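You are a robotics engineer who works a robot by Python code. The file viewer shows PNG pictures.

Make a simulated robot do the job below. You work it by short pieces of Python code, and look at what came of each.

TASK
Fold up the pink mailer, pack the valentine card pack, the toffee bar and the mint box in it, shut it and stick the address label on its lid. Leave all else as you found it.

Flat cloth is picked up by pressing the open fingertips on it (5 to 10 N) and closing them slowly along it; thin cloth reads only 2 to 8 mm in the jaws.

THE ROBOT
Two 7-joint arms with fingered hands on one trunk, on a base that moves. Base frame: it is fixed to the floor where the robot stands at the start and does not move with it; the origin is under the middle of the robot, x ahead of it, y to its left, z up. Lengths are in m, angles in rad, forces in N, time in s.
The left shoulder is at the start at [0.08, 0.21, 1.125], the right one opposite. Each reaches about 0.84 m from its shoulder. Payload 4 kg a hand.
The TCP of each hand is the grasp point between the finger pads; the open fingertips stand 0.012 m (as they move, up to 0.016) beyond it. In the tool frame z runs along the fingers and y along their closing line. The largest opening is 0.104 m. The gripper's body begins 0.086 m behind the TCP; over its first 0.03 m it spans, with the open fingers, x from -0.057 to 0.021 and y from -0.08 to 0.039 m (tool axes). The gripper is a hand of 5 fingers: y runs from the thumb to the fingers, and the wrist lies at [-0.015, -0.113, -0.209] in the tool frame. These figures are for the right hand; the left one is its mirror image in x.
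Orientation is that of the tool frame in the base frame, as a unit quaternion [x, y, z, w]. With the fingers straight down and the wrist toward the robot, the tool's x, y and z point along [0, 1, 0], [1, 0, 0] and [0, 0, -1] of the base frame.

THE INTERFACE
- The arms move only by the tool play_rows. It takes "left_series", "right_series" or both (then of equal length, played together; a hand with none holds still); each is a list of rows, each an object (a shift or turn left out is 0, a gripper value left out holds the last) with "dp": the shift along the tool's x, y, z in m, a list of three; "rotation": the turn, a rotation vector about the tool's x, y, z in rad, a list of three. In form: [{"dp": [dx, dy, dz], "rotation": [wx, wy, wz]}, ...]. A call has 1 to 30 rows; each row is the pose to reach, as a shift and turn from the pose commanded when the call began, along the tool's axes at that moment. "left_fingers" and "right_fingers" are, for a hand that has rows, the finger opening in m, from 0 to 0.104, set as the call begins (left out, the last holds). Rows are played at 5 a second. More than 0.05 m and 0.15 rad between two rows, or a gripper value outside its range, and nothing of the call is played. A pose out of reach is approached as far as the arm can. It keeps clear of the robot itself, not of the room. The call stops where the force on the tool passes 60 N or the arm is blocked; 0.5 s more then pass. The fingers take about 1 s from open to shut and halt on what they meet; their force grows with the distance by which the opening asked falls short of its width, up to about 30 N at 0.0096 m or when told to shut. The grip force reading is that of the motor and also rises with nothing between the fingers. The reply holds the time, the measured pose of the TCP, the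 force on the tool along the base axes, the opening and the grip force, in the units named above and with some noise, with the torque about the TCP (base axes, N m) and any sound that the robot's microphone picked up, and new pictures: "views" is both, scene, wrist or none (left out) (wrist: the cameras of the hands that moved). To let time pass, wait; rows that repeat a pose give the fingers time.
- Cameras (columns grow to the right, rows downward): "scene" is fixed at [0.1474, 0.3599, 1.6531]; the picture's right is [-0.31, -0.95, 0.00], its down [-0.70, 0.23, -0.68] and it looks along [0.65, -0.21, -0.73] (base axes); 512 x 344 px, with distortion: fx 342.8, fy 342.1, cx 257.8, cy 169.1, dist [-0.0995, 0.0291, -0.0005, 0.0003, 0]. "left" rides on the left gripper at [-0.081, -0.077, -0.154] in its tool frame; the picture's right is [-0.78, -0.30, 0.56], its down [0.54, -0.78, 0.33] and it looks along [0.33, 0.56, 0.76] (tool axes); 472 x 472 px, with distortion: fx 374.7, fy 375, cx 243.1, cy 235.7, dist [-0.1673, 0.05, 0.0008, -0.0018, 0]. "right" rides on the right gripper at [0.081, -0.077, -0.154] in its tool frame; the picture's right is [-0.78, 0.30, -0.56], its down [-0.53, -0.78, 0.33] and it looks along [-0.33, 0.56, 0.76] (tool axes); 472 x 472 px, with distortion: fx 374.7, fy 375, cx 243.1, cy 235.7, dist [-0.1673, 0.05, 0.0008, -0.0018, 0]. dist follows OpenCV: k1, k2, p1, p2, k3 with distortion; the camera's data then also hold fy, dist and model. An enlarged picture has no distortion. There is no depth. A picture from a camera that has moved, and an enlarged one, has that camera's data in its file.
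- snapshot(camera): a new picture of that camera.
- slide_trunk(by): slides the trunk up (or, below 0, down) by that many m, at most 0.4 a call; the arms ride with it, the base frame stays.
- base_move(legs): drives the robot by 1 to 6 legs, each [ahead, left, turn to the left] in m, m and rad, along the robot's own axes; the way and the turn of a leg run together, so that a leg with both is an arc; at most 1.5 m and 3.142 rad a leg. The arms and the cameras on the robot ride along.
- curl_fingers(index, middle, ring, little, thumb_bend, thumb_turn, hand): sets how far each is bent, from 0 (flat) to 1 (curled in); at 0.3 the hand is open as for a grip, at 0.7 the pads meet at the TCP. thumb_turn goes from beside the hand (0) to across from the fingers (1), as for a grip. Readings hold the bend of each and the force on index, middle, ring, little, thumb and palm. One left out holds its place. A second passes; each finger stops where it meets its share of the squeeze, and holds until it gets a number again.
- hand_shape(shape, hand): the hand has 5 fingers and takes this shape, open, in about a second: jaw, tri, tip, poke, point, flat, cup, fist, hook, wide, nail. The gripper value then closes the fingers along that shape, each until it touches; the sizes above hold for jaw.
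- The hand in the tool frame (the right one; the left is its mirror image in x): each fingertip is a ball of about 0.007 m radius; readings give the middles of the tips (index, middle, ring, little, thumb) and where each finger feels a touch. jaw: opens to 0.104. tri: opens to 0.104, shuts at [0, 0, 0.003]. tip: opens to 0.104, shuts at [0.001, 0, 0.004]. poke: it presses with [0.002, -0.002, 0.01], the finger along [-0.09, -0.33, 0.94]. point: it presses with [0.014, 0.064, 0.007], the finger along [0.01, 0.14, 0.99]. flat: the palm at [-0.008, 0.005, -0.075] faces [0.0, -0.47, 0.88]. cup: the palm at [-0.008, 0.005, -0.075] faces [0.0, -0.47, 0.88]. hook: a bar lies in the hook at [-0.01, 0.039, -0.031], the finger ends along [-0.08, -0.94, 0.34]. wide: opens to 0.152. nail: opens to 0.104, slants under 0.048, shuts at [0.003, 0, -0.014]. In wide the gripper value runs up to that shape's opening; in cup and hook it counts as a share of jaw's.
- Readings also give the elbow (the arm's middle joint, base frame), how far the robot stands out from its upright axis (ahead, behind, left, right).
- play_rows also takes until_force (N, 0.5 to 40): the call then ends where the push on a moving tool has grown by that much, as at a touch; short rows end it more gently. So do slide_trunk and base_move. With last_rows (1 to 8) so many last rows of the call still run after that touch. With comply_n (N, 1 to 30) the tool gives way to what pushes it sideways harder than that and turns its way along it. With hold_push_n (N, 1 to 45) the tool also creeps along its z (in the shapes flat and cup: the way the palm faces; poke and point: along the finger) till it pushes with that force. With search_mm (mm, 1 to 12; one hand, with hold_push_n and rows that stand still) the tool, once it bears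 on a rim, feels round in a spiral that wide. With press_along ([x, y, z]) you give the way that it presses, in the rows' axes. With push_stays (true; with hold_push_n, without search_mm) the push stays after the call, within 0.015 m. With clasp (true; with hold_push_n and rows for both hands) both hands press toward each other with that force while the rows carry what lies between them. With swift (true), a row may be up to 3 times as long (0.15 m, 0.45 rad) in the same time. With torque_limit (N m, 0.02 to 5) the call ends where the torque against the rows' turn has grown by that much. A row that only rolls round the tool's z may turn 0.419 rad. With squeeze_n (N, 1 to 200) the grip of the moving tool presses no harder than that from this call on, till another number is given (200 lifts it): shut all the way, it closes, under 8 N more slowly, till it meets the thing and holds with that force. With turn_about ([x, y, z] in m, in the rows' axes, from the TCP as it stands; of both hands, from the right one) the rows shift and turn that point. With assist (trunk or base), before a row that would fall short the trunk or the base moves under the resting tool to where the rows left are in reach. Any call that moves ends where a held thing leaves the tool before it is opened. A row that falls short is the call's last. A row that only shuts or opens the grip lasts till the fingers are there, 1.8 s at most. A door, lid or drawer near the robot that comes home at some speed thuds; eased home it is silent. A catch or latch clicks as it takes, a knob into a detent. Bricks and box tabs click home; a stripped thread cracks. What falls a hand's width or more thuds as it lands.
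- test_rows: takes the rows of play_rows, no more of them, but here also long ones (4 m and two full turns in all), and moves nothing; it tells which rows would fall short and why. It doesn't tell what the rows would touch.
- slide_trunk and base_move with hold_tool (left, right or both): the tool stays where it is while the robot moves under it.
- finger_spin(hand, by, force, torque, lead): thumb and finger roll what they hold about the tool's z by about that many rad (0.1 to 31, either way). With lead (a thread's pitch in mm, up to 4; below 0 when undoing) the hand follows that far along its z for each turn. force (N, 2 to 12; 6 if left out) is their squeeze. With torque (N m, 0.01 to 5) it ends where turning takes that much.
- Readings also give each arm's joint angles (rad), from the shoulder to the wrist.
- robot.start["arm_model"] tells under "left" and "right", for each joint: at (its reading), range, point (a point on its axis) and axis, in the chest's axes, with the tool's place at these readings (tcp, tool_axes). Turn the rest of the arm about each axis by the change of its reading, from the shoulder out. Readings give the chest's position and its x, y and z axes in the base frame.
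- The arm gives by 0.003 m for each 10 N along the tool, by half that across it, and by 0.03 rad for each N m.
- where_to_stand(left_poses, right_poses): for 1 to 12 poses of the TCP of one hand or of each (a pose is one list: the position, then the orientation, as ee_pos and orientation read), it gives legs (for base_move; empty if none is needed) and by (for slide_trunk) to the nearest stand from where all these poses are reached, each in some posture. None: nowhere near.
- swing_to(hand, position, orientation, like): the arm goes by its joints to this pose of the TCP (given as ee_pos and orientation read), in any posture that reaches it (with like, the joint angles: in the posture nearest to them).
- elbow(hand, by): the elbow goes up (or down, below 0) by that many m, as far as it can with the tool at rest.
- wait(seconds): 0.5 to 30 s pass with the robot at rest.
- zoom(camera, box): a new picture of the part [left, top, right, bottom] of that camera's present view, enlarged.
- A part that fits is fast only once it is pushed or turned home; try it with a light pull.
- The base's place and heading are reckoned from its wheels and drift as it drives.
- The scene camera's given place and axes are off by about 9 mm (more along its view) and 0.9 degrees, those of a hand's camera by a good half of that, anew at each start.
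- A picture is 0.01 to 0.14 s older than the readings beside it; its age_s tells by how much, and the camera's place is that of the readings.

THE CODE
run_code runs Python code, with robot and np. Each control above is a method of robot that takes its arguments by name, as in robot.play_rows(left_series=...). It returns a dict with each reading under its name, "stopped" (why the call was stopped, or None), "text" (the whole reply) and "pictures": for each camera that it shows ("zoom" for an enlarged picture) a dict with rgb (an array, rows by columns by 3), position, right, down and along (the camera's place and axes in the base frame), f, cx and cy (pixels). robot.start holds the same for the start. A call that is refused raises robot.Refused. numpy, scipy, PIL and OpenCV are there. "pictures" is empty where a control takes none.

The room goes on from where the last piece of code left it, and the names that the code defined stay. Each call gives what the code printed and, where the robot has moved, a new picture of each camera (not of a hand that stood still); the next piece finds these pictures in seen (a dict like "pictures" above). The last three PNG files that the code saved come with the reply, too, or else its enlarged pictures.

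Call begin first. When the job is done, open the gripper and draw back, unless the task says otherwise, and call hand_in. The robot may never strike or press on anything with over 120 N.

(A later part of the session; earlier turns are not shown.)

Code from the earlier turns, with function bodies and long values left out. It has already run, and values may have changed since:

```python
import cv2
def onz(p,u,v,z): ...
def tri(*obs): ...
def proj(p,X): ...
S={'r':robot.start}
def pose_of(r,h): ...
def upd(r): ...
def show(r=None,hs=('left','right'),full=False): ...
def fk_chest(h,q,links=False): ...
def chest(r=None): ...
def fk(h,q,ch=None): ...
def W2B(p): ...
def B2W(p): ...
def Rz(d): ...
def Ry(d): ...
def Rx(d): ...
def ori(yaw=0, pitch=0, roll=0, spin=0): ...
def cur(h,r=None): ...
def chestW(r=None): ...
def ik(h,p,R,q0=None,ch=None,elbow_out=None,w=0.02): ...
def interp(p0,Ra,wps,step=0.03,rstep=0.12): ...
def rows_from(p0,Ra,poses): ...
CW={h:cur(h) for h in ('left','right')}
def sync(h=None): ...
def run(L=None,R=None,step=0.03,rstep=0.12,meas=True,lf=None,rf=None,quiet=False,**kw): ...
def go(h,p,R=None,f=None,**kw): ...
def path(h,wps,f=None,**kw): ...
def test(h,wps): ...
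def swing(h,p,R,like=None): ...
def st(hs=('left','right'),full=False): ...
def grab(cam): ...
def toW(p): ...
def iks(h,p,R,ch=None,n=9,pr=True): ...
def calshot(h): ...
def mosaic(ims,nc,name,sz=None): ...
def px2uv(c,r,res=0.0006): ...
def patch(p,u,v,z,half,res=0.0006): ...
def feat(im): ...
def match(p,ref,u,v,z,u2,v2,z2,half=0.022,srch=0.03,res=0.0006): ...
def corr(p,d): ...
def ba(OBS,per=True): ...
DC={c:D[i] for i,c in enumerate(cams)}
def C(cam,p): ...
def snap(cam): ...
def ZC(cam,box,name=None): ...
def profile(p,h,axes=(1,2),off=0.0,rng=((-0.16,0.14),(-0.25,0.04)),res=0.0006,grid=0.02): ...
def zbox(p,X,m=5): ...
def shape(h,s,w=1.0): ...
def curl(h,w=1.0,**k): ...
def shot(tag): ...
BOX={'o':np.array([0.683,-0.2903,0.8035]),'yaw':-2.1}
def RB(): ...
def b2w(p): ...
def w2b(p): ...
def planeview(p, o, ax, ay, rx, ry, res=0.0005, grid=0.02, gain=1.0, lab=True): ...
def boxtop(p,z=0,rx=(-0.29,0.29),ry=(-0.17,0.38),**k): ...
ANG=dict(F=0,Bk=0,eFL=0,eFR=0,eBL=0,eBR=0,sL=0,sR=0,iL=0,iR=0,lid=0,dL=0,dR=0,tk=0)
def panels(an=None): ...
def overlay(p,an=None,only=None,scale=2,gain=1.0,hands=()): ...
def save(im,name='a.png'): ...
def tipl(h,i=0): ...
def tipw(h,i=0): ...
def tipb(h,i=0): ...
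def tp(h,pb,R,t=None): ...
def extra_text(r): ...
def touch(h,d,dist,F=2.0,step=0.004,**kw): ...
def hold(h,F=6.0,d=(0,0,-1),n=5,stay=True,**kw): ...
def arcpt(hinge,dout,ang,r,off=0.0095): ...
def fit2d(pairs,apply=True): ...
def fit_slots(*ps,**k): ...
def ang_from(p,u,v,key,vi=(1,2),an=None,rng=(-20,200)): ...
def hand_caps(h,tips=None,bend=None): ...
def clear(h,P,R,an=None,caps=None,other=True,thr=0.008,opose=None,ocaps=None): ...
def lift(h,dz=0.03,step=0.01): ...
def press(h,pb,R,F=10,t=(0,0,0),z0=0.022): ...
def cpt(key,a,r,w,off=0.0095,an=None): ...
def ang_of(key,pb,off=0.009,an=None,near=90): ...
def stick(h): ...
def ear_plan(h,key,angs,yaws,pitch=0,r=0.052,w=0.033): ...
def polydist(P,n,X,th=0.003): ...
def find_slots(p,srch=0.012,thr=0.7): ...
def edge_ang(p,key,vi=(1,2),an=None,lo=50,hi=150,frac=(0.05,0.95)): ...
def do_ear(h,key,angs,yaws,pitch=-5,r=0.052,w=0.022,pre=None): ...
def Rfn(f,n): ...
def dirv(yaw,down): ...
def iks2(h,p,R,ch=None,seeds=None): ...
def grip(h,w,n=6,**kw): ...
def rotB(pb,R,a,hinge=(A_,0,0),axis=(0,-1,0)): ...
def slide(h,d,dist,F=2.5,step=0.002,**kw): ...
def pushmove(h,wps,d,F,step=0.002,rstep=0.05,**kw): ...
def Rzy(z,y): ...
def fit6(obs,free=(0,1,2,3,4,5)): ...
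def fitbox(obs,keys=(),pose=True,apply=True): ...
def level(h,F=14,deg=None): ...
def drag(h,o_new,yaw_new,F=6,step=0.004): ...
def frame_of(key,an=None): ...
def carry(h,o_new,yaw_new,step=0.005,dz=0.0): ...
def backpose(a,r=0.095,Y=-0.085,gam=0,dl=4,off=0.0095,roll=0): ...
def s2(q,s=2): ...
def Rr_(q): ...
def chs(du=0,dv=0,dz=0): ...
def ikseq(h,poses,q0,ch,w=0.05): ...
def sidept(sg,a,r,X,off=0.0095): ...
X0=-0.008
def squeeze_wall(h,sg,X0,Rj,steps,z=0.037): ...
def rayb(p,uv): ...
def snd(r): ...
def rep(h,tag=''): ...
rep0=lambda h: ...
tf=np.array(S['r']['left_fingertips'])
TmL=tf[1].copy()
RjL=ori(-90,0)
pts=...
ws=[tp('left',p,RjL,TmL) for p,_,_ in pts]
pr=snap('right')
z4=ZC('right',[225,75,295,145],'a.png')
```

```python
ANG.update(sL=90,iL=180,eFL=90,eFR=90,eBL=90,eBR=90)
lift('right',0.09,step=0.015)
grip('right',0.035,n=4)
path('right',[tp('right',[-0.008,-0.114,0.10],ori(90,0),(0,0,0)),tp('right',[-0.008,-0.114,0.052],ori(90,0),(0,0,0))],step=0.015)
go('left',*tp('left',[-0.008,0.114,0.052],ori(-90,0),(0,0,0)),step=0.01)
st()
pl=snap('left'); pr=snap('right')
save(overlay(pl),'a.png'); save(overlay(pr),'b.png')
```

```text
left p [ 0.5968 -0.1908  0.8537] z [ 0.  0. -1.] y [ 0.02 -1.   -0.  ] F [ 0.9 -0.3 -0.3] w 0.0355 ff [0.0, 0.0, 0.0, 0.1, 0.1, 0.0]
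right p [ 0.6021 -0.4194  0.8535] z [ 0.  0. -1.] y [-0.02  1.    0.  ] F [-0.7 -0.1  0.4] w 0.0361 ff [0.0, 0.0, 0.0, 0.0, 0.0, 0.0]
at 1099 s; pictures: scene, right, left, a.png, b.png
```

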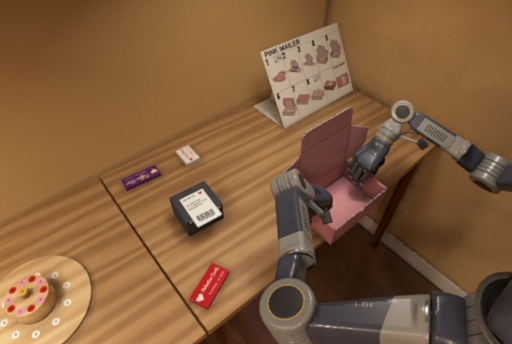

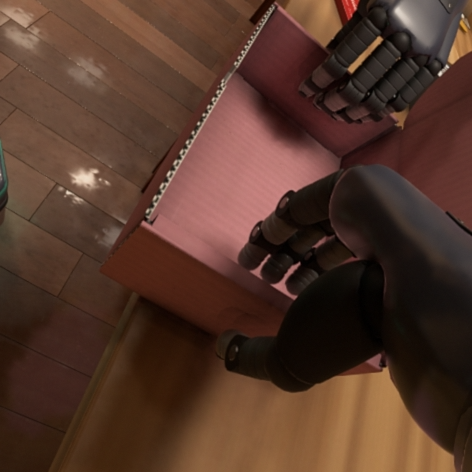

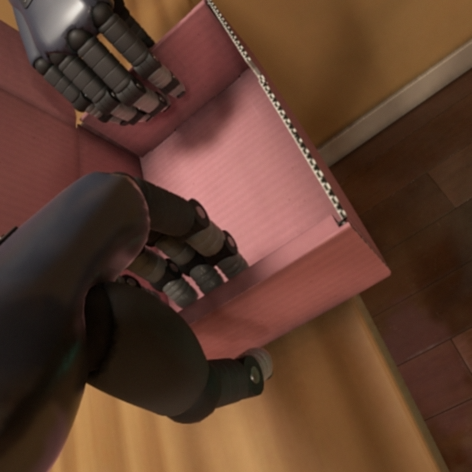

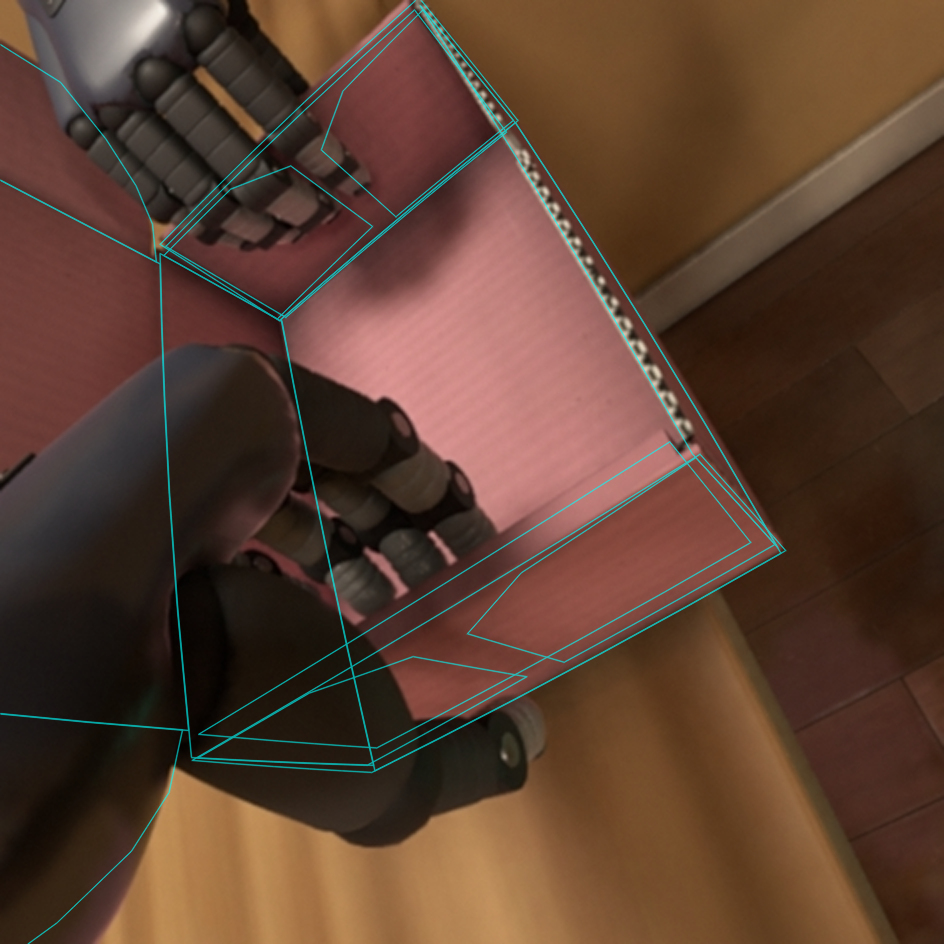

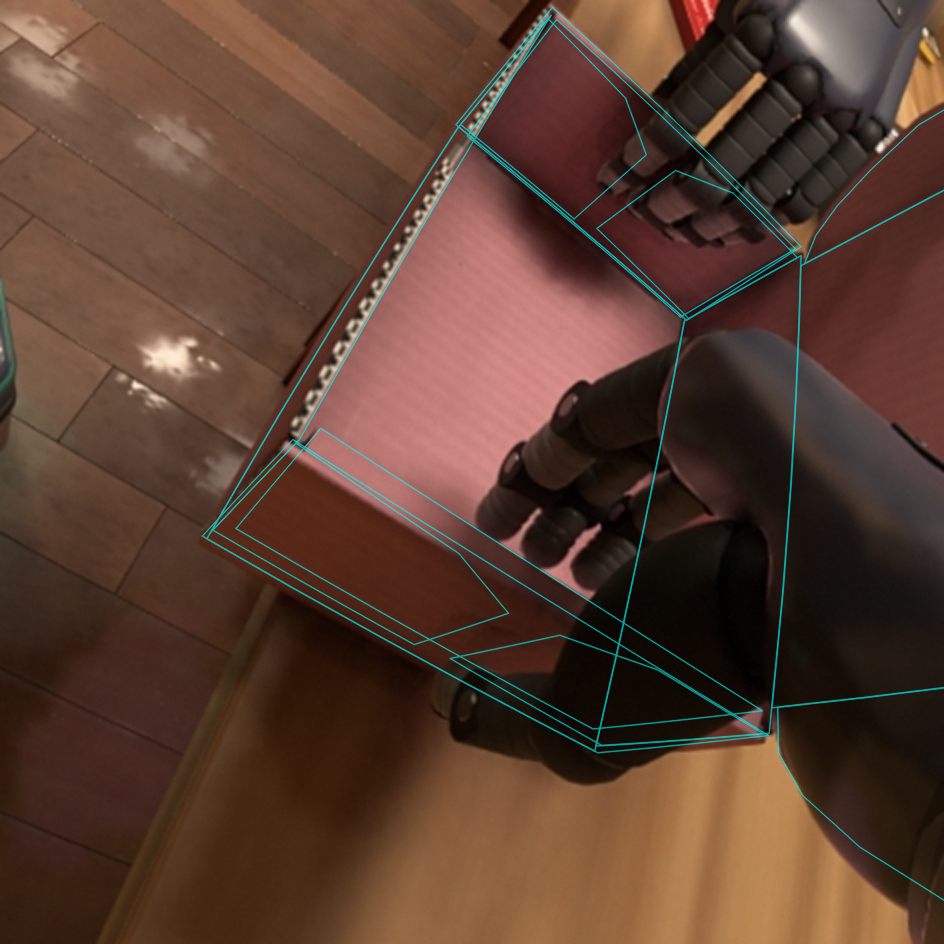

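```python
r=upd(robot.play_rows(left_series=[{'dp':[0,0,0]}]*8,right_series=[{'dp':[0,0,0]}]*8,left_fingers=0.0,right_fingers=0.0,squeeze_n=5)); rep('left'); rep('right')
sync('left'); sync('right')
hb={h:(w2b(CW[h][0]),RB().T@CW[h][1]) for h in ('left','right')}
BOX['o']=np.array([0.667,-0.305,0.8015]); BOX['yaw']=0.0
W={h:[(b2w(hb[h][0]),RB()@hb[h][1])] for h in hb}
print(test('left',W['left']),test('right',W['right']))
r=run(L=W['left'],R=W['right'],step=0.006); rep('left'); rep('right')
r=upd(robot.play_rows(left_series=[{'dp':[0,0,0]}]*5,right_series=[{'dp':[0,0,0]}]*5,left_fingers=0.04,right_fingers=0.04,squeeze_n=200)); rep('left'); rep('right')
run(L=[(cur('left')[0]+[-0.005,0,0.06],cur('left')[1]),([0.635,-0.16,0.975],ori(-70,0))],R=[(cur('right')[0]+[-0.005,0,0.06],cur('right')[1]),([0.635,-0.45,0.975],ori(70,0))],step=0.02)
st(full=True)
pl=snap('left'); pr=snap('right')
save(overlay(pl),'a.png'); save(overlay(pr),'b.png')
```

```text
[0.0021 0.1056 0.0493] [-0.0085  0.1271  0.0498] [3.2, 1.4, 0.7, 1.4, 3.8, 0.1] 0.0046 [-0.1 -2.7  0.8] []
 [ 0.0046 -0.1035  0.0461] [-0.0071 -0.1256  0.0486] [2.0, 1.9, 1.4, 1.8, 4.3, 0.0] 0.0071 [-0.4  2.5 -0.1] []
every row is in reach
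left fingertips at the last pose, as now bent (base frame): [[0.681, 0.038, 0.85], [0.698, 0.043, 0.85], [0.714, 0.049, 0.854], [0.727, 0.055, 0.866], [0.68, 0.06, 0.851]] every row is in reach
right fingertips at the last pose, as now bent (base frame): [[0.753, -0.161, 0.849], [0.769, -0.156, 0.849], [0.785, -0.15, 0.852], [0.799, -0.146, 0.865], [0.766, -0.179, 0.851]]
 [0.0023 0.1059 0.0489] [-0.0083  0.1274  0.0493] [3.6, 1.0, 1.2, 1.9, 4.2, 0.0] 0.0048 [-1.  -3.3  1.1] []
 [ 0.0024 -0.1038  0.0459] [-0.0095 -0.1249  0.0482] [2.3, 2.6, 1.5, 1.0, 4.0, 0.0] 0.0063 [0.  3.6 1.5] []
 [0.0045 0.0897 0.0481] [-0.0081  0.1442  0.0482] [0.1, 0.0, 0.0, 0.0, 0.1, 0.0] 0.0388 [ 0.8  0.5 -0.2] []
 [ 0.0018 -0.0876  0.0479] [-0.0088 -0.1413  0.0479] [0.0, 0.0, 0.0, 0.0, 0.1, 0.0] 0.0382 [ 0.7 -0.2  0.9] []
left p [ 0.6329 -0.1603  0.9764] z [ 0. -0. -1.] y [ 0.34 -0.94  0.  ] F [-0.2 -0.   0.6] w 0.0388 ff [0.0, 0.0, 0.2, 0.0, 0.0, 0.0]
   j [0.661, 1.518, -1.484, 1.297, 1.88, -1.108, -0.672] elbow [0.3752 0.1449 1.166 ] bend [0.54, 0.54, 0.54, 0.54, 0.55, 1.0]
right p [ 0.6339 -0.4507  0.9771] z [ 0.  0. -1.] y [0.34 0.94 0.  ] F [ 0.1 -0.  -0.8] w 0.0382 ff [0.0, 0.1, 0.0, 0.0, 0.0, 0.0]
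   j [0.616, 1.103, -0.778, 1.255, 1.312, -1.642, -0.833] elbow [ 0.3559 -0.638   1.0354] bend [0.55, 0.55, 0.55, 0.54, 0.56, 1.0]
at 1109 s; pictures: scene, right, left, a.png, b.png
```

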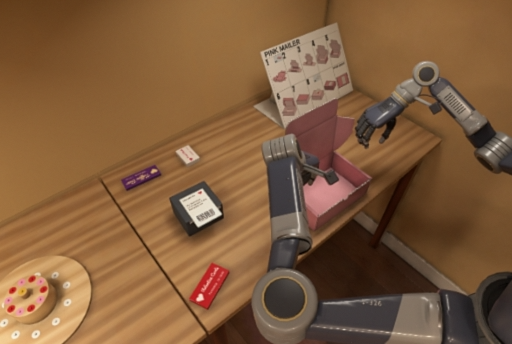

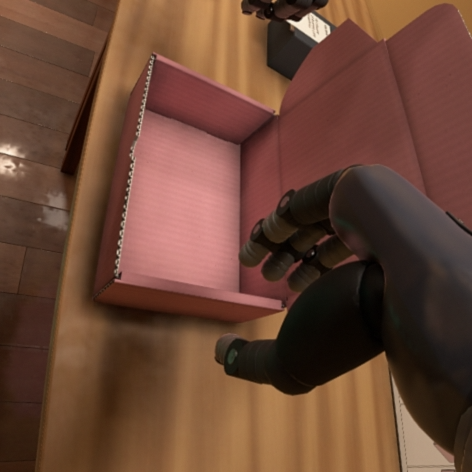

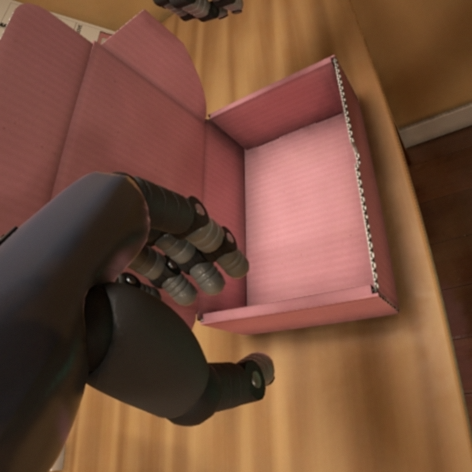

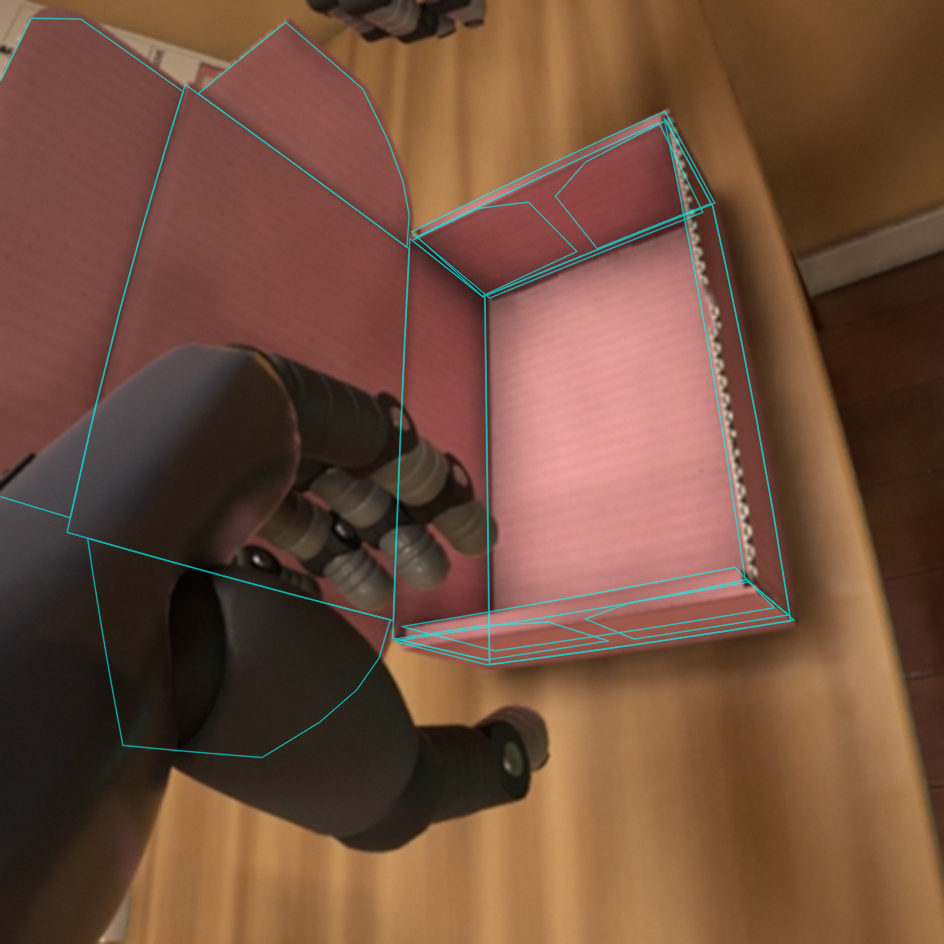

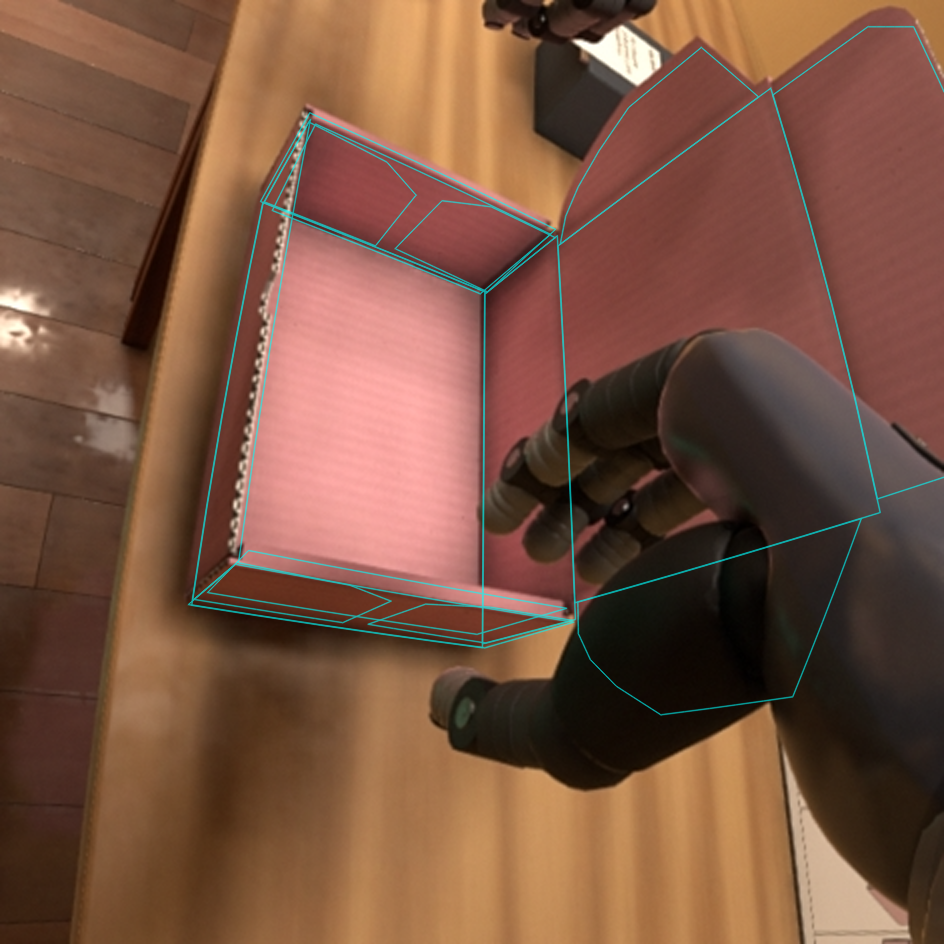

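```python
z1=ZC('left',[235,85,365,175]); z2=ZC('right',[125,85,255,175])
save(mosaic([np.clip(z['rgb']*1.5,0,255).astype(np.uint8) for z in (z1,z2)],2,'m.png') if False else np.hstack([np.clip(z['rgb']*1.5,0,255).astype(np.uint8) for z in (z1,z2)]),'a.png')
ws=[([0.60,-0.05,0.98],ori(-30,0)),([0.615,0.14,0.93],ori(25,0))]
print(test('left',ws))
path('left',ws,f=0.085)
st('left',True)
pl=snap('left'); save(cv2.resize(pl['rgb'],None,fx=2,fy=2,interpolation=cv2.INTER_CUBIC),'b.png')
```

```text
every row is in reach
left fingertips at the last pose, as now bent (base frame): [[0.555, 0.356, 0.926], [0.543, 0.369, 0.926], [0.531, 0.382, 0.929], [0.522, 0.394, 0.941], [0.511, 0.322, 0.926]]
left p [0.6152 0.1367 0.9271] z [ 0. -0. -1.] y [ 0.91  0.42 -0.  ] F [ 0.1 -0.3  0.6] w 0.084 ff [0.0, 0.0, 0.1, 0.1, 0.0, 0.0]
   j [1.211, 1.644, -1.789, 1.614, 1.066, -0.955, 1.065] elbow [0.2378 0.2302 1.2048] bend [0.38, 0.38, 0.38, 0.37, 0.37, 0.99]
at 1113 s; pictures: scene, left, a.png, b.png
```

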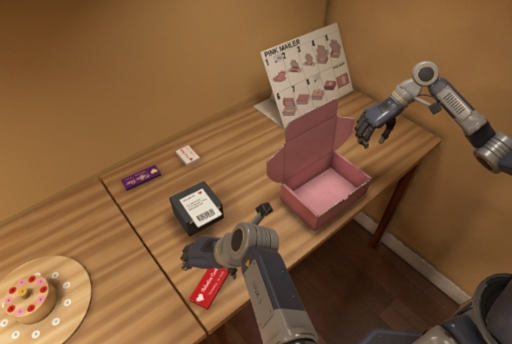

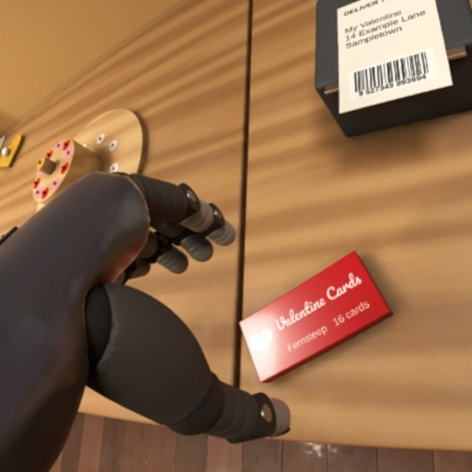

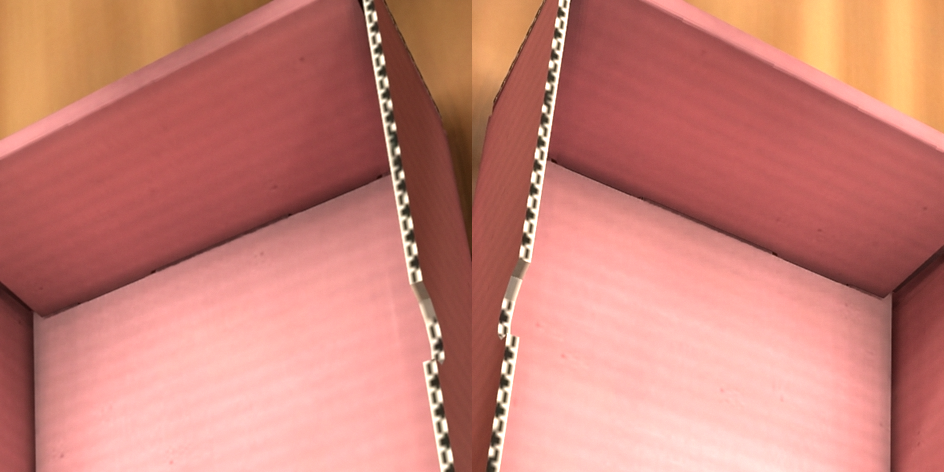

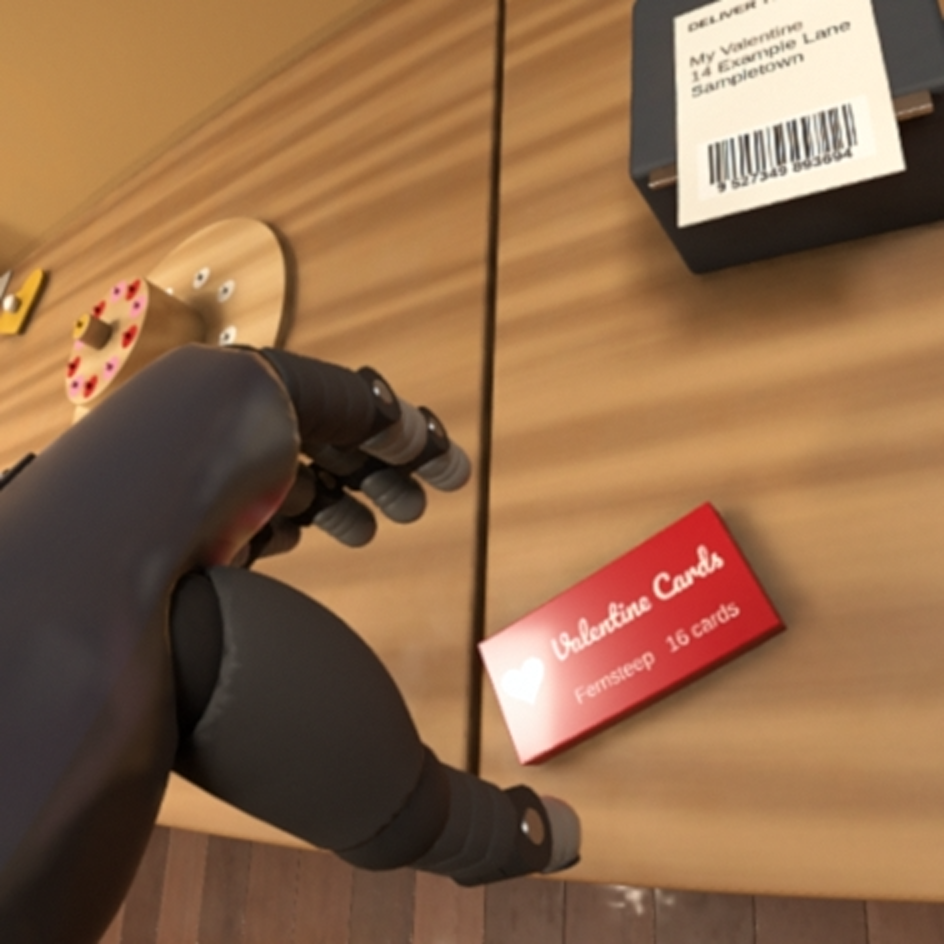

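```python
def P2(p,uv,z,s=2): return np.array(onz(p,(uv[0]+0.5)/s-0.5,(uv[1]+0.5)/s-0.5,z)).reshape(-1)[:3]
for z in (0.81,0.815,0.82):
    C=np.array([P2(pl,uv,z) for uv in [(709,502),(783,622),(521,762),(478,645)]]); print(z,C[:,:2].round(4).tolist(),np.linalg.norm(C-np.roll(C,1,0),axis=1).round(4),C.mean(0))
zz=ZC('left',[230,235,410,415],'a.png')
ps=snap('scene'); zs=ZC('scene',[170,250,250,320],'b.png')
```

```text
0.81 [[0.6829, 0.1115], [0.6344, 0.0862], [0.5841, 0.1912], [0.6321, 0.2157]] [0.116  0.0547 0.1164 0.0539] [0.6334 0.1511 0.81  ]
0.815 [[0.6811, 0.11], [0.6335, 0.0852], [0.5841, 0.1882], [0.6311, 0.2123]] [0.1138 0.0537 0.1142 0.0529] [0.6324 0.1489 0.815 ]
0.82 [[0.6792, 0.1085], [0.6325, 0.0841], [0.5841, 0.1852], [0.6302, 0.2088]] [0.1117 0.0527 0.1121 0.0519] [0.6315 0.1467 0.82  ]
Traceback (most recent call last):
  File "code136", line 4, in <module>
    zz=ZC('left',[230,235,410,415],'a.png')
  File "code16", line 16, in ZC
    def ZC(cam,box,name=None): return C(cam,Z(cam,box,name))
                                      ~^^^^^^^^^^^^^^^^^^^^^
TypeError: 'numpy.ndarray' object is not callable
at 1113 s; pictures: a.png
```

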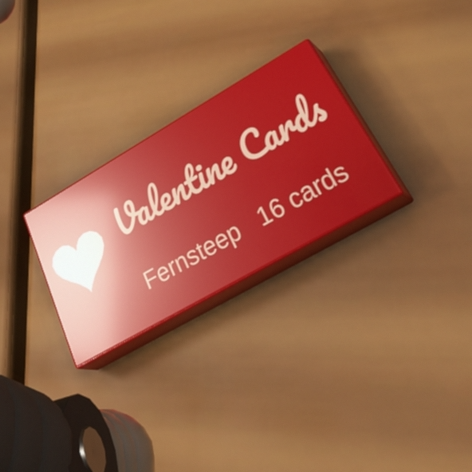

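```python
def C(cam,p): return corr(toW(p),DC[cam])
def thick(p,top,bot,z0=0.80):
    b=np.array(onz(p,bot[0],bot[1],z0)).reshape(-1)[:3]
    best=min(np.arange(0.002,0.05,0.0005),key=lambda h:np.linalg.norm(np.array(proj(p,np.array([b+[0,0,h]]))).reshape(-1)-top))
    return best,b
zz=ZC('left',[230,235,410,415])
print(thick(zz,(401,192),(413,200)),thick(zz,(77,366),(95,369)))
cc=np.array([0.6324,0.1489]); yawc=np.degrees(np.arctan2(0.11-0.0852+0.2123-0.1882,0.6811-0.6335+0.6311-0.5841)); print(yawc)
Rc_=ori(yawc,0)
# tool x for the left hand points to the left; fingers span x=-0.006..0.027
pg=np.r_[cc,0.80]-Rc_@np.array([0.005,0,0])
go('left',pg+[0,0,0.05],Rc_,f=0.08,step=0.015)
st('left'); print(S['r']['left_fingertips'])
pl=snap('left'); save(cv2.resize(pl['rgb'],None,fx=2,fy=2,interpolation=cv2.INTER_CUBIC),'b.png')
```

```text
(np.float64(0.0135), array([0.6337, 0.0869, 0.8   ])) (np.float64(0.0115), array([0.583 , 0.1898, 0.8   ]))
27.335044694789822
left p [0.6336 0.1488 0.8515] z [ 0.    0.01 -1.  ] y [0.89 0.46 0.  ] F [0.1 0.4 0.3] w 0.0813 ff [0.0, 0.0, 0.1, 0.0, 0.0, 0.1]
[[-0.0059, 0.0467, 0.0035], [0.0108, 0.0467, 0.0039], [0.0281, 0.0473, -0.0004], [0.0429, 0.0497, -0.0149], [-0.0003, -0.0481, 0.0024]]
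at 1115 s; pictures: scene, left, b.png
```

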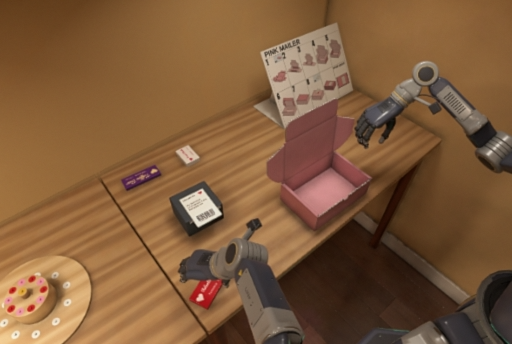

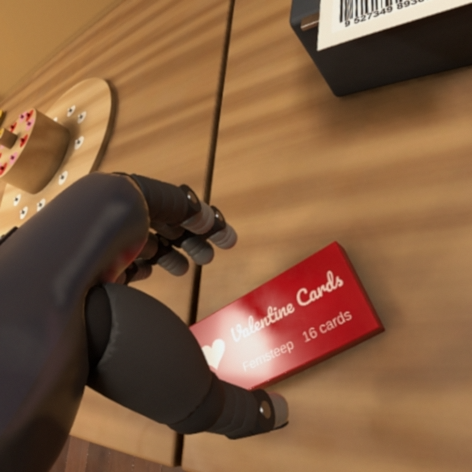

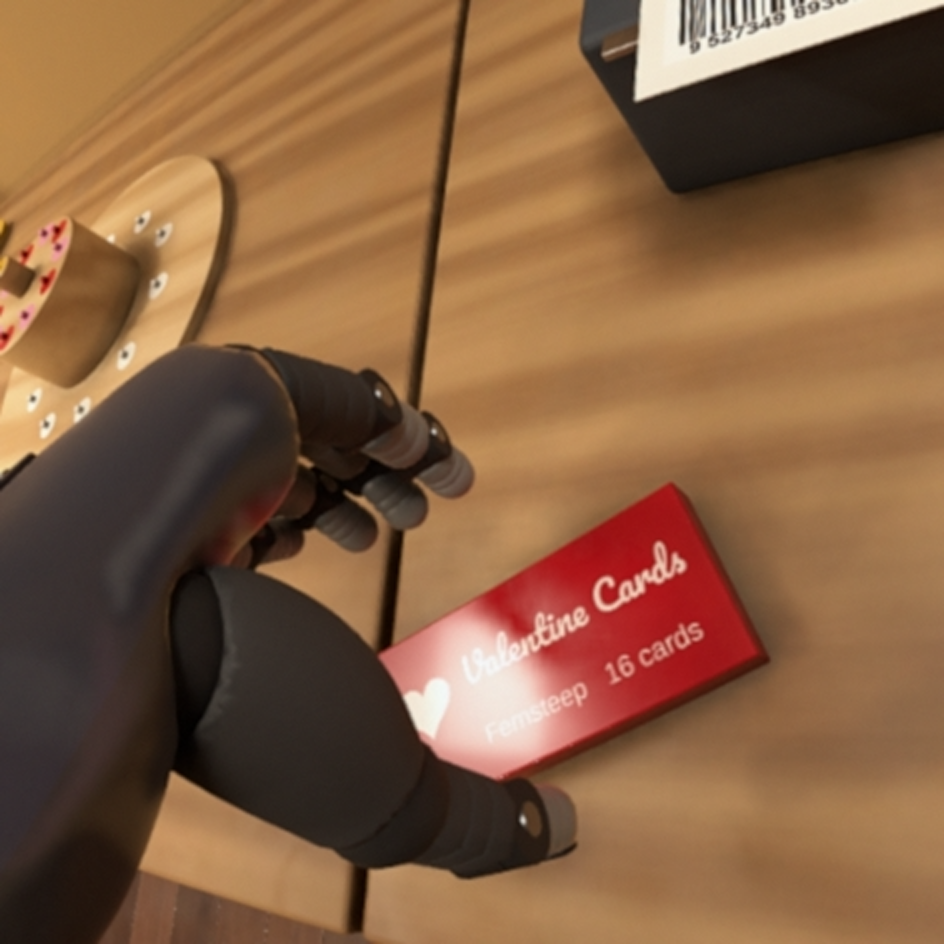

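```python
def pick(h,pg,Rg,w0,sq=10,zt=0.80):
    go(h,np.r_[pg[:2],zt+0.024],Rg,f=w0,step=0.01)
    r=touch(h,[0,0,-1],0.02,F=2.5,step=0.003,quiet=True); st(h)
    P,R=cur(h); go(h,np.r_[pg[:2],P[2]+0.0012],Rg,step=0.003)
    r=grip(h,0.0,n=8,squeeze_n=sq); st(h); print(r[h+'_fingertips'],r.get(h+'_touch'))
    zg=cur(h)[0][2]
    r=lift(h,0.025,step=0.005); st(h)
    return zg
zg=pick('left',pg,Rc_,0.075)
print(zg)
```

```text
left p [0.6375 0.143  0.812 ] z [-0.  0. -1.] y [ 0.89  0.46 -0.  ] F [ 0.1 -0.8  2.7] w 0.0763 ff [0.1, 1.8, 0.0, 0.0, 0.1, 0.1]
left p [0.6348 0.1437 0.8116] z [ 0. -0. -1.] y [0.89 0.46 0.  ] F [ 0.6 -0.2  0.3] w 0.0485 ff [5.5, 3.0, 1.3, 0.1, 9.7, 0.0]
[[-0.0062, 0.0306, 0.0045], [0.0118, 0.0321, 0.0043], [0.0278, 0.0323, -0.0002], [0.0424, 0.0276, -0.0119], [0.0001, -0.0334, 0.0028]] [[-0.0059, 0.0268, 0.0048], [0.0114, 0.0266, 0.0046], [0.0275, 0.0261, -0.0002], None, [-0.0003, -0.0277, 0.0031]]
left p [0.6343 0.1439 0.8374] z [ 0. -0. -1.] y [0.89 0.46 0.  ] F [ 0.1  0.5 -0.4] w 0.0482 ff [5.3, 3.1, 1.4, 0.0, 9.9, 0.1]
0.8115999999999999
at 1123 s; pictures: scene, left
```

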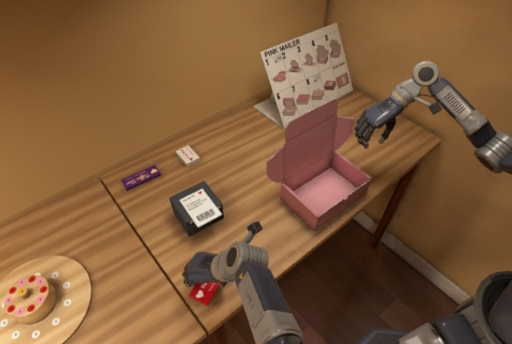

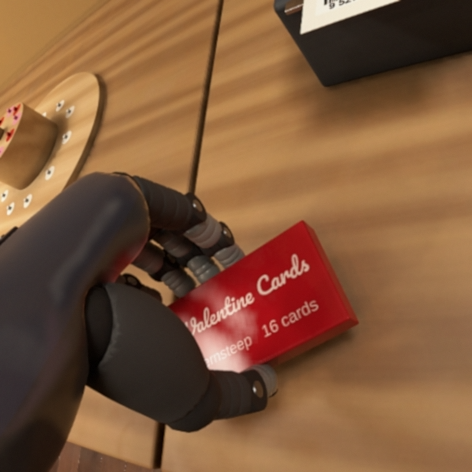

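```python
run(R=[([0.56,-0.60,1.0],ori(50,0))],L=[(cur('left')[0]+[-0.02,0,0.09],cur('left')[1])],step=0.02)
R0_=ori(0,0)
for X in (0.0,0.008,0.016,0.024):
    print(X,[c for c in clear('left',*tp('left',[X,-0.005,0.0135],R0_,(0,0,0)),thr=0.02) if c[0] not in('base','table')])
ws=[([0.61,-0.05,0.945],ori(10,0)),tp('left',[-0.01,-0.005,0.14],R0_,(0,0,0)),tp('left',[0.01,-0.005,0.10],R0_,(0,0,0))]
print(test('left',ws+[tp('left',[0.01,-0.005,0.0135],R0_,(0,0,0))]))
p0=cur('left')
for w in interp(*p0,ws,0.04,0.2): 
    c=clear('left',*w,thr=0.02)
    if c: print(w[0],c)
```

```text
0.0 [('Bk', 'middle1', 17), ('Bk', 'middle2', 19), ('Bk', 'ring1', 18), ('Bk', 'ring2', 19)]
0.008 [('Bk', 'index1', 13), ('Bk', 'index2', 14), ('Bk', 'little2', 15), ('Bk', 'little3', 16), ('Bk', 'middle1', 9), ('Bk', 'middle2', 11), ('Bk', 'ring1', 10), ('Bk', 'ring2', 11), ('lid', 'middle1', 18), ('lid', 'ring1', 17), ('lid', 'ring2', 19)]
0.016 [('Bk', 'index1', 5), ('Bk', 'index2', 6), ('Bk', 'index3', 18), ('Bk', 'little1', 19), ('Bk', 'little2', 7), ('Bk', 'little3', 8), ('Bk', 'middle1', 1), ('Bk', 'middle2', 3), ('Bk', 'middle3', 17), ('Bk', 'ring1', 2), ('Bk', 'ring2', 3), ('Bk', 'ring3', 16), ('lid', 'index1', 13), ('lid', 'index2', 19), ('lid', 'middle1', 11), ('lid', 'middle2', 17), ('lid', 'ring1', 10), ('lid', 'ring2', 14)]
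0.024 [('Bk', 'index1', -3), ('Bk', 'index2', -2), ('Bk', 'index3', 10), ('Bk', 'little1', 11), ('Bk', 'little2', -1), ('Bk', 'little3', 0), ('Bk', 'middle1', -7), ('Bk', 'middle2', -5), ('Bk', 'middle3', 9), ('Bk', 'ring1', -6), ('Bk', 'ring2', -5), ('Bk', 'ring3', 8), ('lid', 'index1', 6), ('lid', 'index2', 14), ('lid', 'little1', 14), ('lid', 'little2', 15), ('lid', 'middle1', 3), ('lid', 'middle2', 14), ('lid', 'palm', 17), ('lid', 'ring1', 3), ('lid', 'ring2', 10)]
every row is in reach
left fingertips at the last pose, as now bent (base frame): [[0.774, -0.054, 0.809], [0.77, -0.039, 0.809], [0.764, -0.022, 0.813], [0.755, -0.01, 0.825], [0.712, -0.072, 0.81]]
[ 0.677  -0.31    0.9015] [('lid', 'index1', 17), ('lid', 'index2', 19), ('lid', 'little2', 19), ('lid', 'little3', 20), ('lid', 'middle1', 14), ('lid', 'middle2', 15), ('lid', 'ring1', 14), ('lid', 'ring2', 16)]
at 1125 s; pictures: scene, right, left
```

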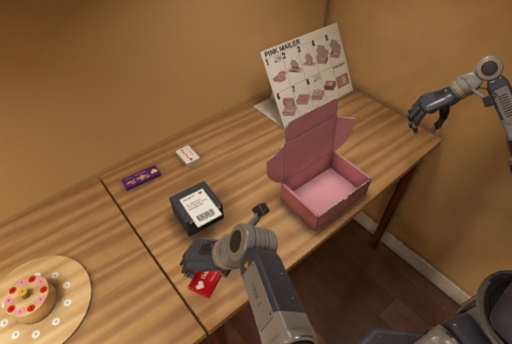

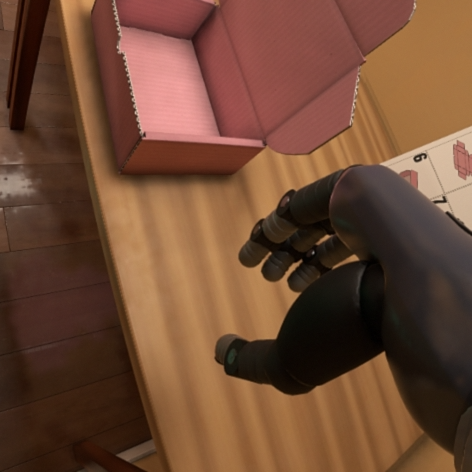

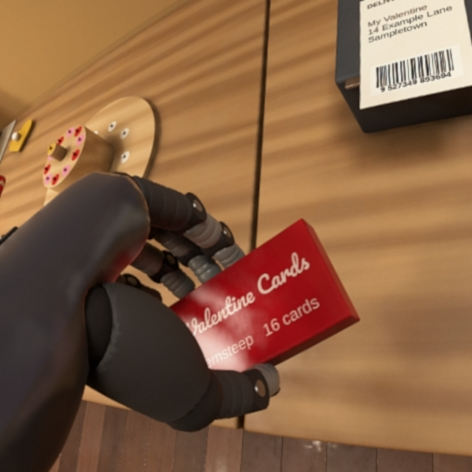

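```python
ws=[([0.61,-0.05,0.945],ori(10,0)),tp('left',[-0.015,-0.005,0.14],R0_,(0,0,0)),tp('left',[0.0,-0.005,0.10],R0_,(0,0,0))]
path('left',ws,step=0.025); st('left',True)
pl=snap('left'); save(overlay(pl,only=['base','F','Bk','sL','sR']),'a.png')
go('left',*tp('left',[0.0,-0.005,0.024],R0_,(0,0,0)),step=0.012)
r=touch('left',[0,0,-1],0.016,F=2.0,step=0.003,quiet=True); st('left'); print(w2b(cur('left')[0]))
r=grip('left',0.066,n=5); st('left')
go('left',*tp('left',[-0.003,-0.005,0.11],R0_,(0,0,0)),step=0.012)
pl=snap('left'); save(overlay(pl,only=['base','F','Bk','sL','sR']),'b.png')
```

```text
left p [ 0.6683 -0.3076  0.8982] z [ 0.  0. -1.] y [1. 0. 0.] F [-0.4  0.4 -1.4] w 0.0481 ff [5.2, 3.2, 1.5, 0.1, 9.8, 0.0]
   j [0.07, 1.47, -1.735, 1.206, 0.89, -1.169, 1.346] elbow [ 0.449  -0.0146  1.1658] bend [0.51, 0.51, 0.51, 0.56, 0.52, 1.0]
left p [ 0.6673 -0.314   0.8156] z [ 0.  0. -1.] y [1. 0. 0.] F [ 0.2 -0.4 -0.4] w 0.0483 ff [5.2, 3.2, 1.2, 0.0, 9.8, 0.1]
[ 0.0003 -0.009   0.0141]
left p [ 0.6672 -0.3137  0.8157] z [ 0.  0. -1.] y [1. 0. 0.] F [-0.4  0.  -0.3] w 0.0671 ff [0.0, 0.0, 0.0, 0.0, 0.0, 0.0]
at 1138 s; pictures: scene, left, a.png, b.png
```

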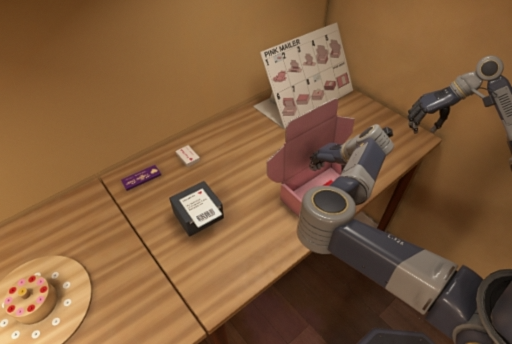

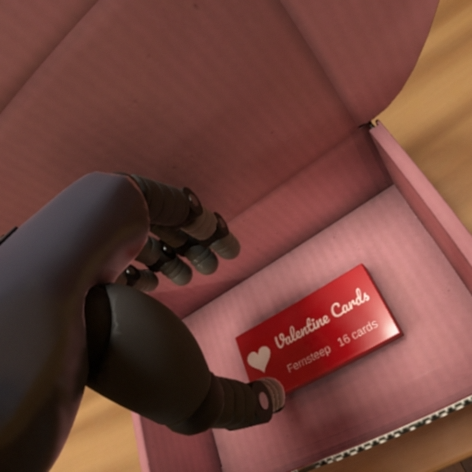

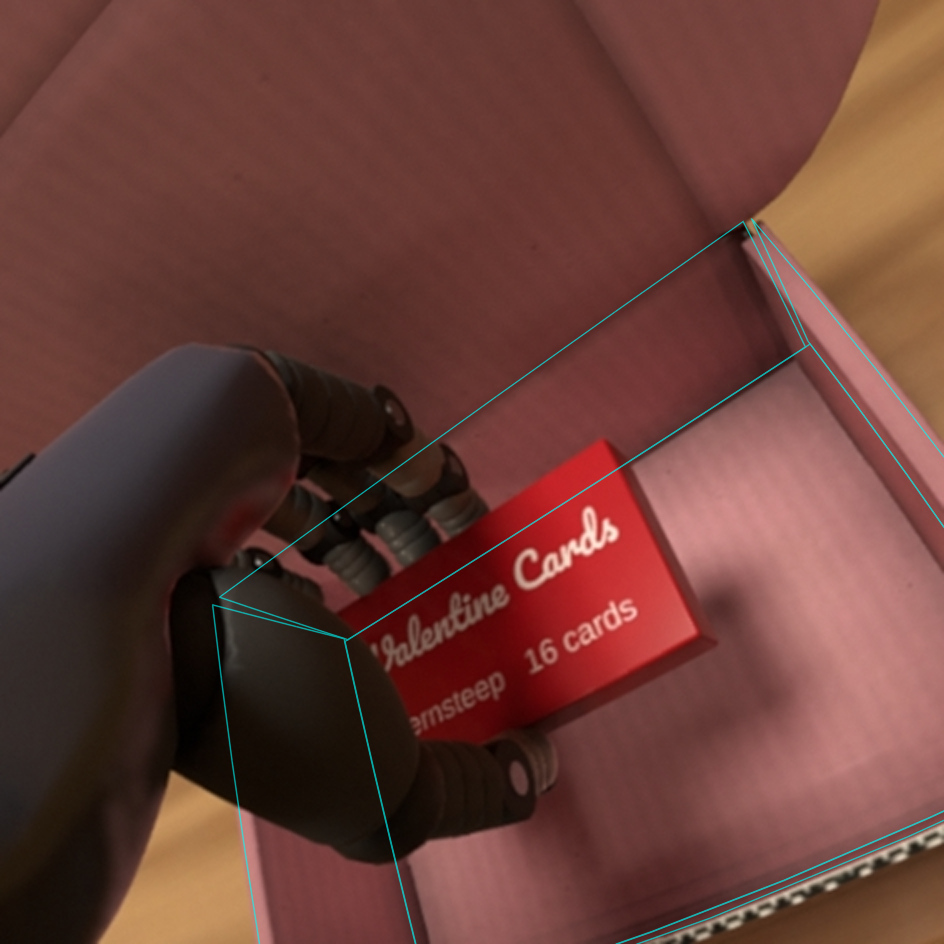

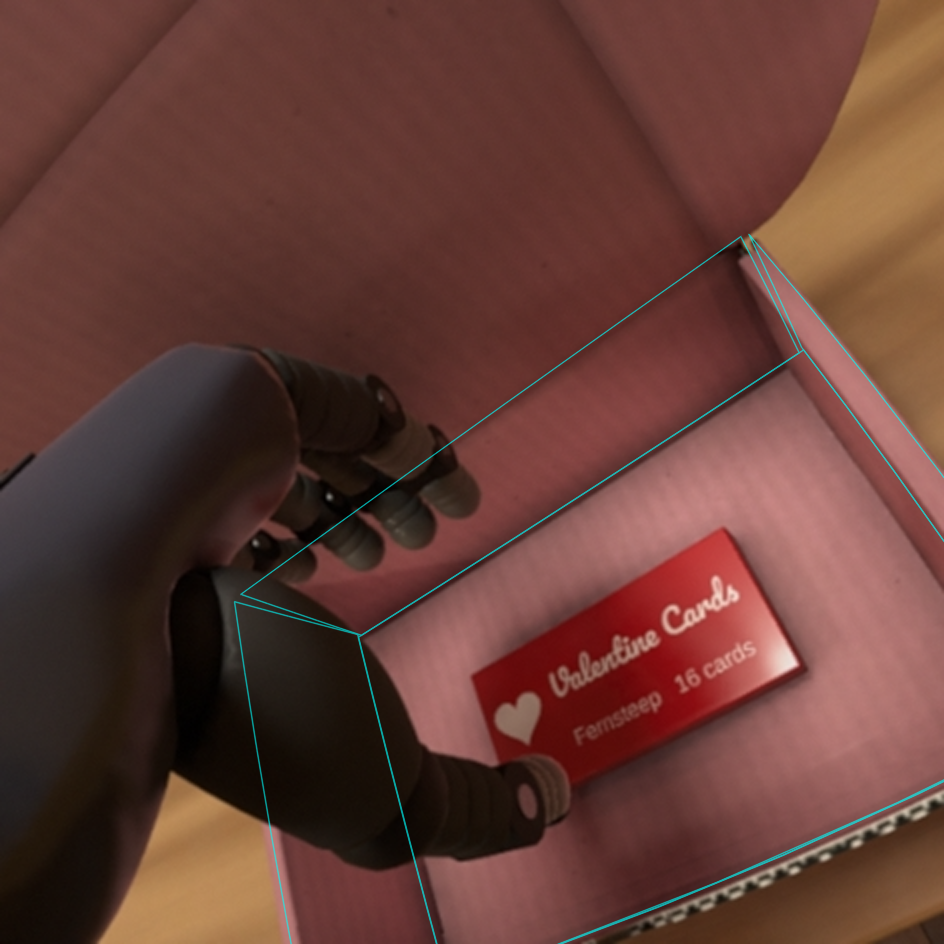

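```python
path('left',[tp('left',[-0.03,0.0,0.16],R0_,(0,0,0)),([0.58,-0.02,1.02],ori(0,0))],step=0.025,f=0.08)
st(full=True)
zs=ZC('scene',[105,125,225,205],'a.png')
c0=chestW()[0]; print(c0)
for u,v,z in ((0.30,-0.14,1.185),(0.33,-0.14,1.185),(0.33,-0.14,1.12)):
    c=chs(u-c0[0],v-c0[1],z-c0[2]); print(u,v,z)
    ikseq('left',[([1.09,0.125,0.93],ori(0,0)),([1.095,0.125,0.812],ori(0,0)),([1.08,-0.048,0.815],ori(-90,0)),([1.08,-0.048,0.815],ori(0,0)),([0.667,-0.31,0.84],ori(0,0))],S['r']['left_joint angles'],c)
```

```text
left p [ 0.5803 -0.0187  1.0184] z [ 0. -0. -1.] y [ 1. -0.  0.] F [-0.4 -0.3 -0.5] w 0.081 ff [0.0, 0.0, 0.0, 0.0, 0.1, 0.1]
   j [1.117, 1.686, -1.491, 1.894, 1.223, -1.161, 0.874] elbow [0.2665 0.2198 1.2188] bend [0.39, 0.4, 0.39, 0.4, 0.39, 0.99]
right p [ 0.5616 -0.5993  1.0017] z [ 0. -0. -1.] y [ 0.64  0.77 -0.  ] F [-0.7 -0.9  0.7] w 0.0382 ff [0.0, 0.1, 0.0, 0.0, 0.0, 0.1]
   j [1.021, 1.016, -0.695, 1.503, 1.286, -1.787, -0.723] elbow [ 0.2686 -0.6935  1.0183] bend [0.55, 0.54, 0.55, 0.54, 0.56, 1.0]
[ 0.0741 -0.2654  1.186 ]
0.3 -0.14 1.185
   [ 0.15  1.48 -1.34  0.05  1.41 -0.84 -0.12] elbow [0.67 0.13 1.16] err 0.003 0.016
   [ 0.14  1.28 -1.39  0.05  1.45 -0.58 -0.13] elbow [0.66 0.13 1.1 ] err 0.019 0.075
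   [ 0.01  1.31 -1.13  0.05  1.8  -1.03 -1.74] elbow [0.67 0.09 1.1 ] err 0.063 0.328
   [-0.14  1.29 -1.6   0.05  1.38 -0.62  0.33] elbow [0.67 0.05 1.1 ] err 0.012 0.049
   [-0.37  1.28 -1.74  1.43  0.68 -1.58  1.91] elbow [ 0.65 -0.02  1.1 ] err 0.000 0.000
0.33 -0.14 1.185
   [ 0.35  1.46 -1.45  0.46  1.33 -0.88  0.13] elbow [0.68 0.19 1.15] err 0.000 0.000
   [ 0.15  1.29 -1.36  0.05  1.44 -0.65 -0.15] elbow [0.69 0.13 1.1 ] err 0.001 0.006
   [ 0.01  1.31 -1.11  0.05  1.77 -1.1  -1.73] elbow [0.69 0.09 1.1 ] err 0.048 0.260
   [-0.05  1.28 -1.49  0.25  1.14 -0.71  0.46] elbow [0.7  0.07 1.1 ] err 0.000 0.000
   [-0.39  1.15 -1.61  1.49  0.54 -1.71  1.88] elbow [ 0.67 -0.02  1.06] err 0.000 0.000
0.33 -0.14 1.12
   [ 0.36  1.57 -1.42  0.47  1.36 -1.    0.13] elbow [0.68 0.19 1.12] err 0.000 0.000
   [ 0.28  1.38 -1.43  0.31  1.35 -0.78  0.04] elbow [0.68 0.17 1.06] err 0.000 0.000
   [ 0.01  1.41 -1.12  0.05  1.77 -1.21 -1.66] elbow [0.7  0.09 1.06] err 0.041 0.233
   [ 0.05  1.36 -1.39  0.45  1.01 -0.87  0.53] elbow [0.7  0.1  1.05] err 0.000 0.000
   [-0.39  1.24 -1.49  1.56  0.62 -1.84  1.82] elbow [ 0.68 -0.02  1.02] err 0.000 0.000
at 1142 s; pictures: scene, left, a.png
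```

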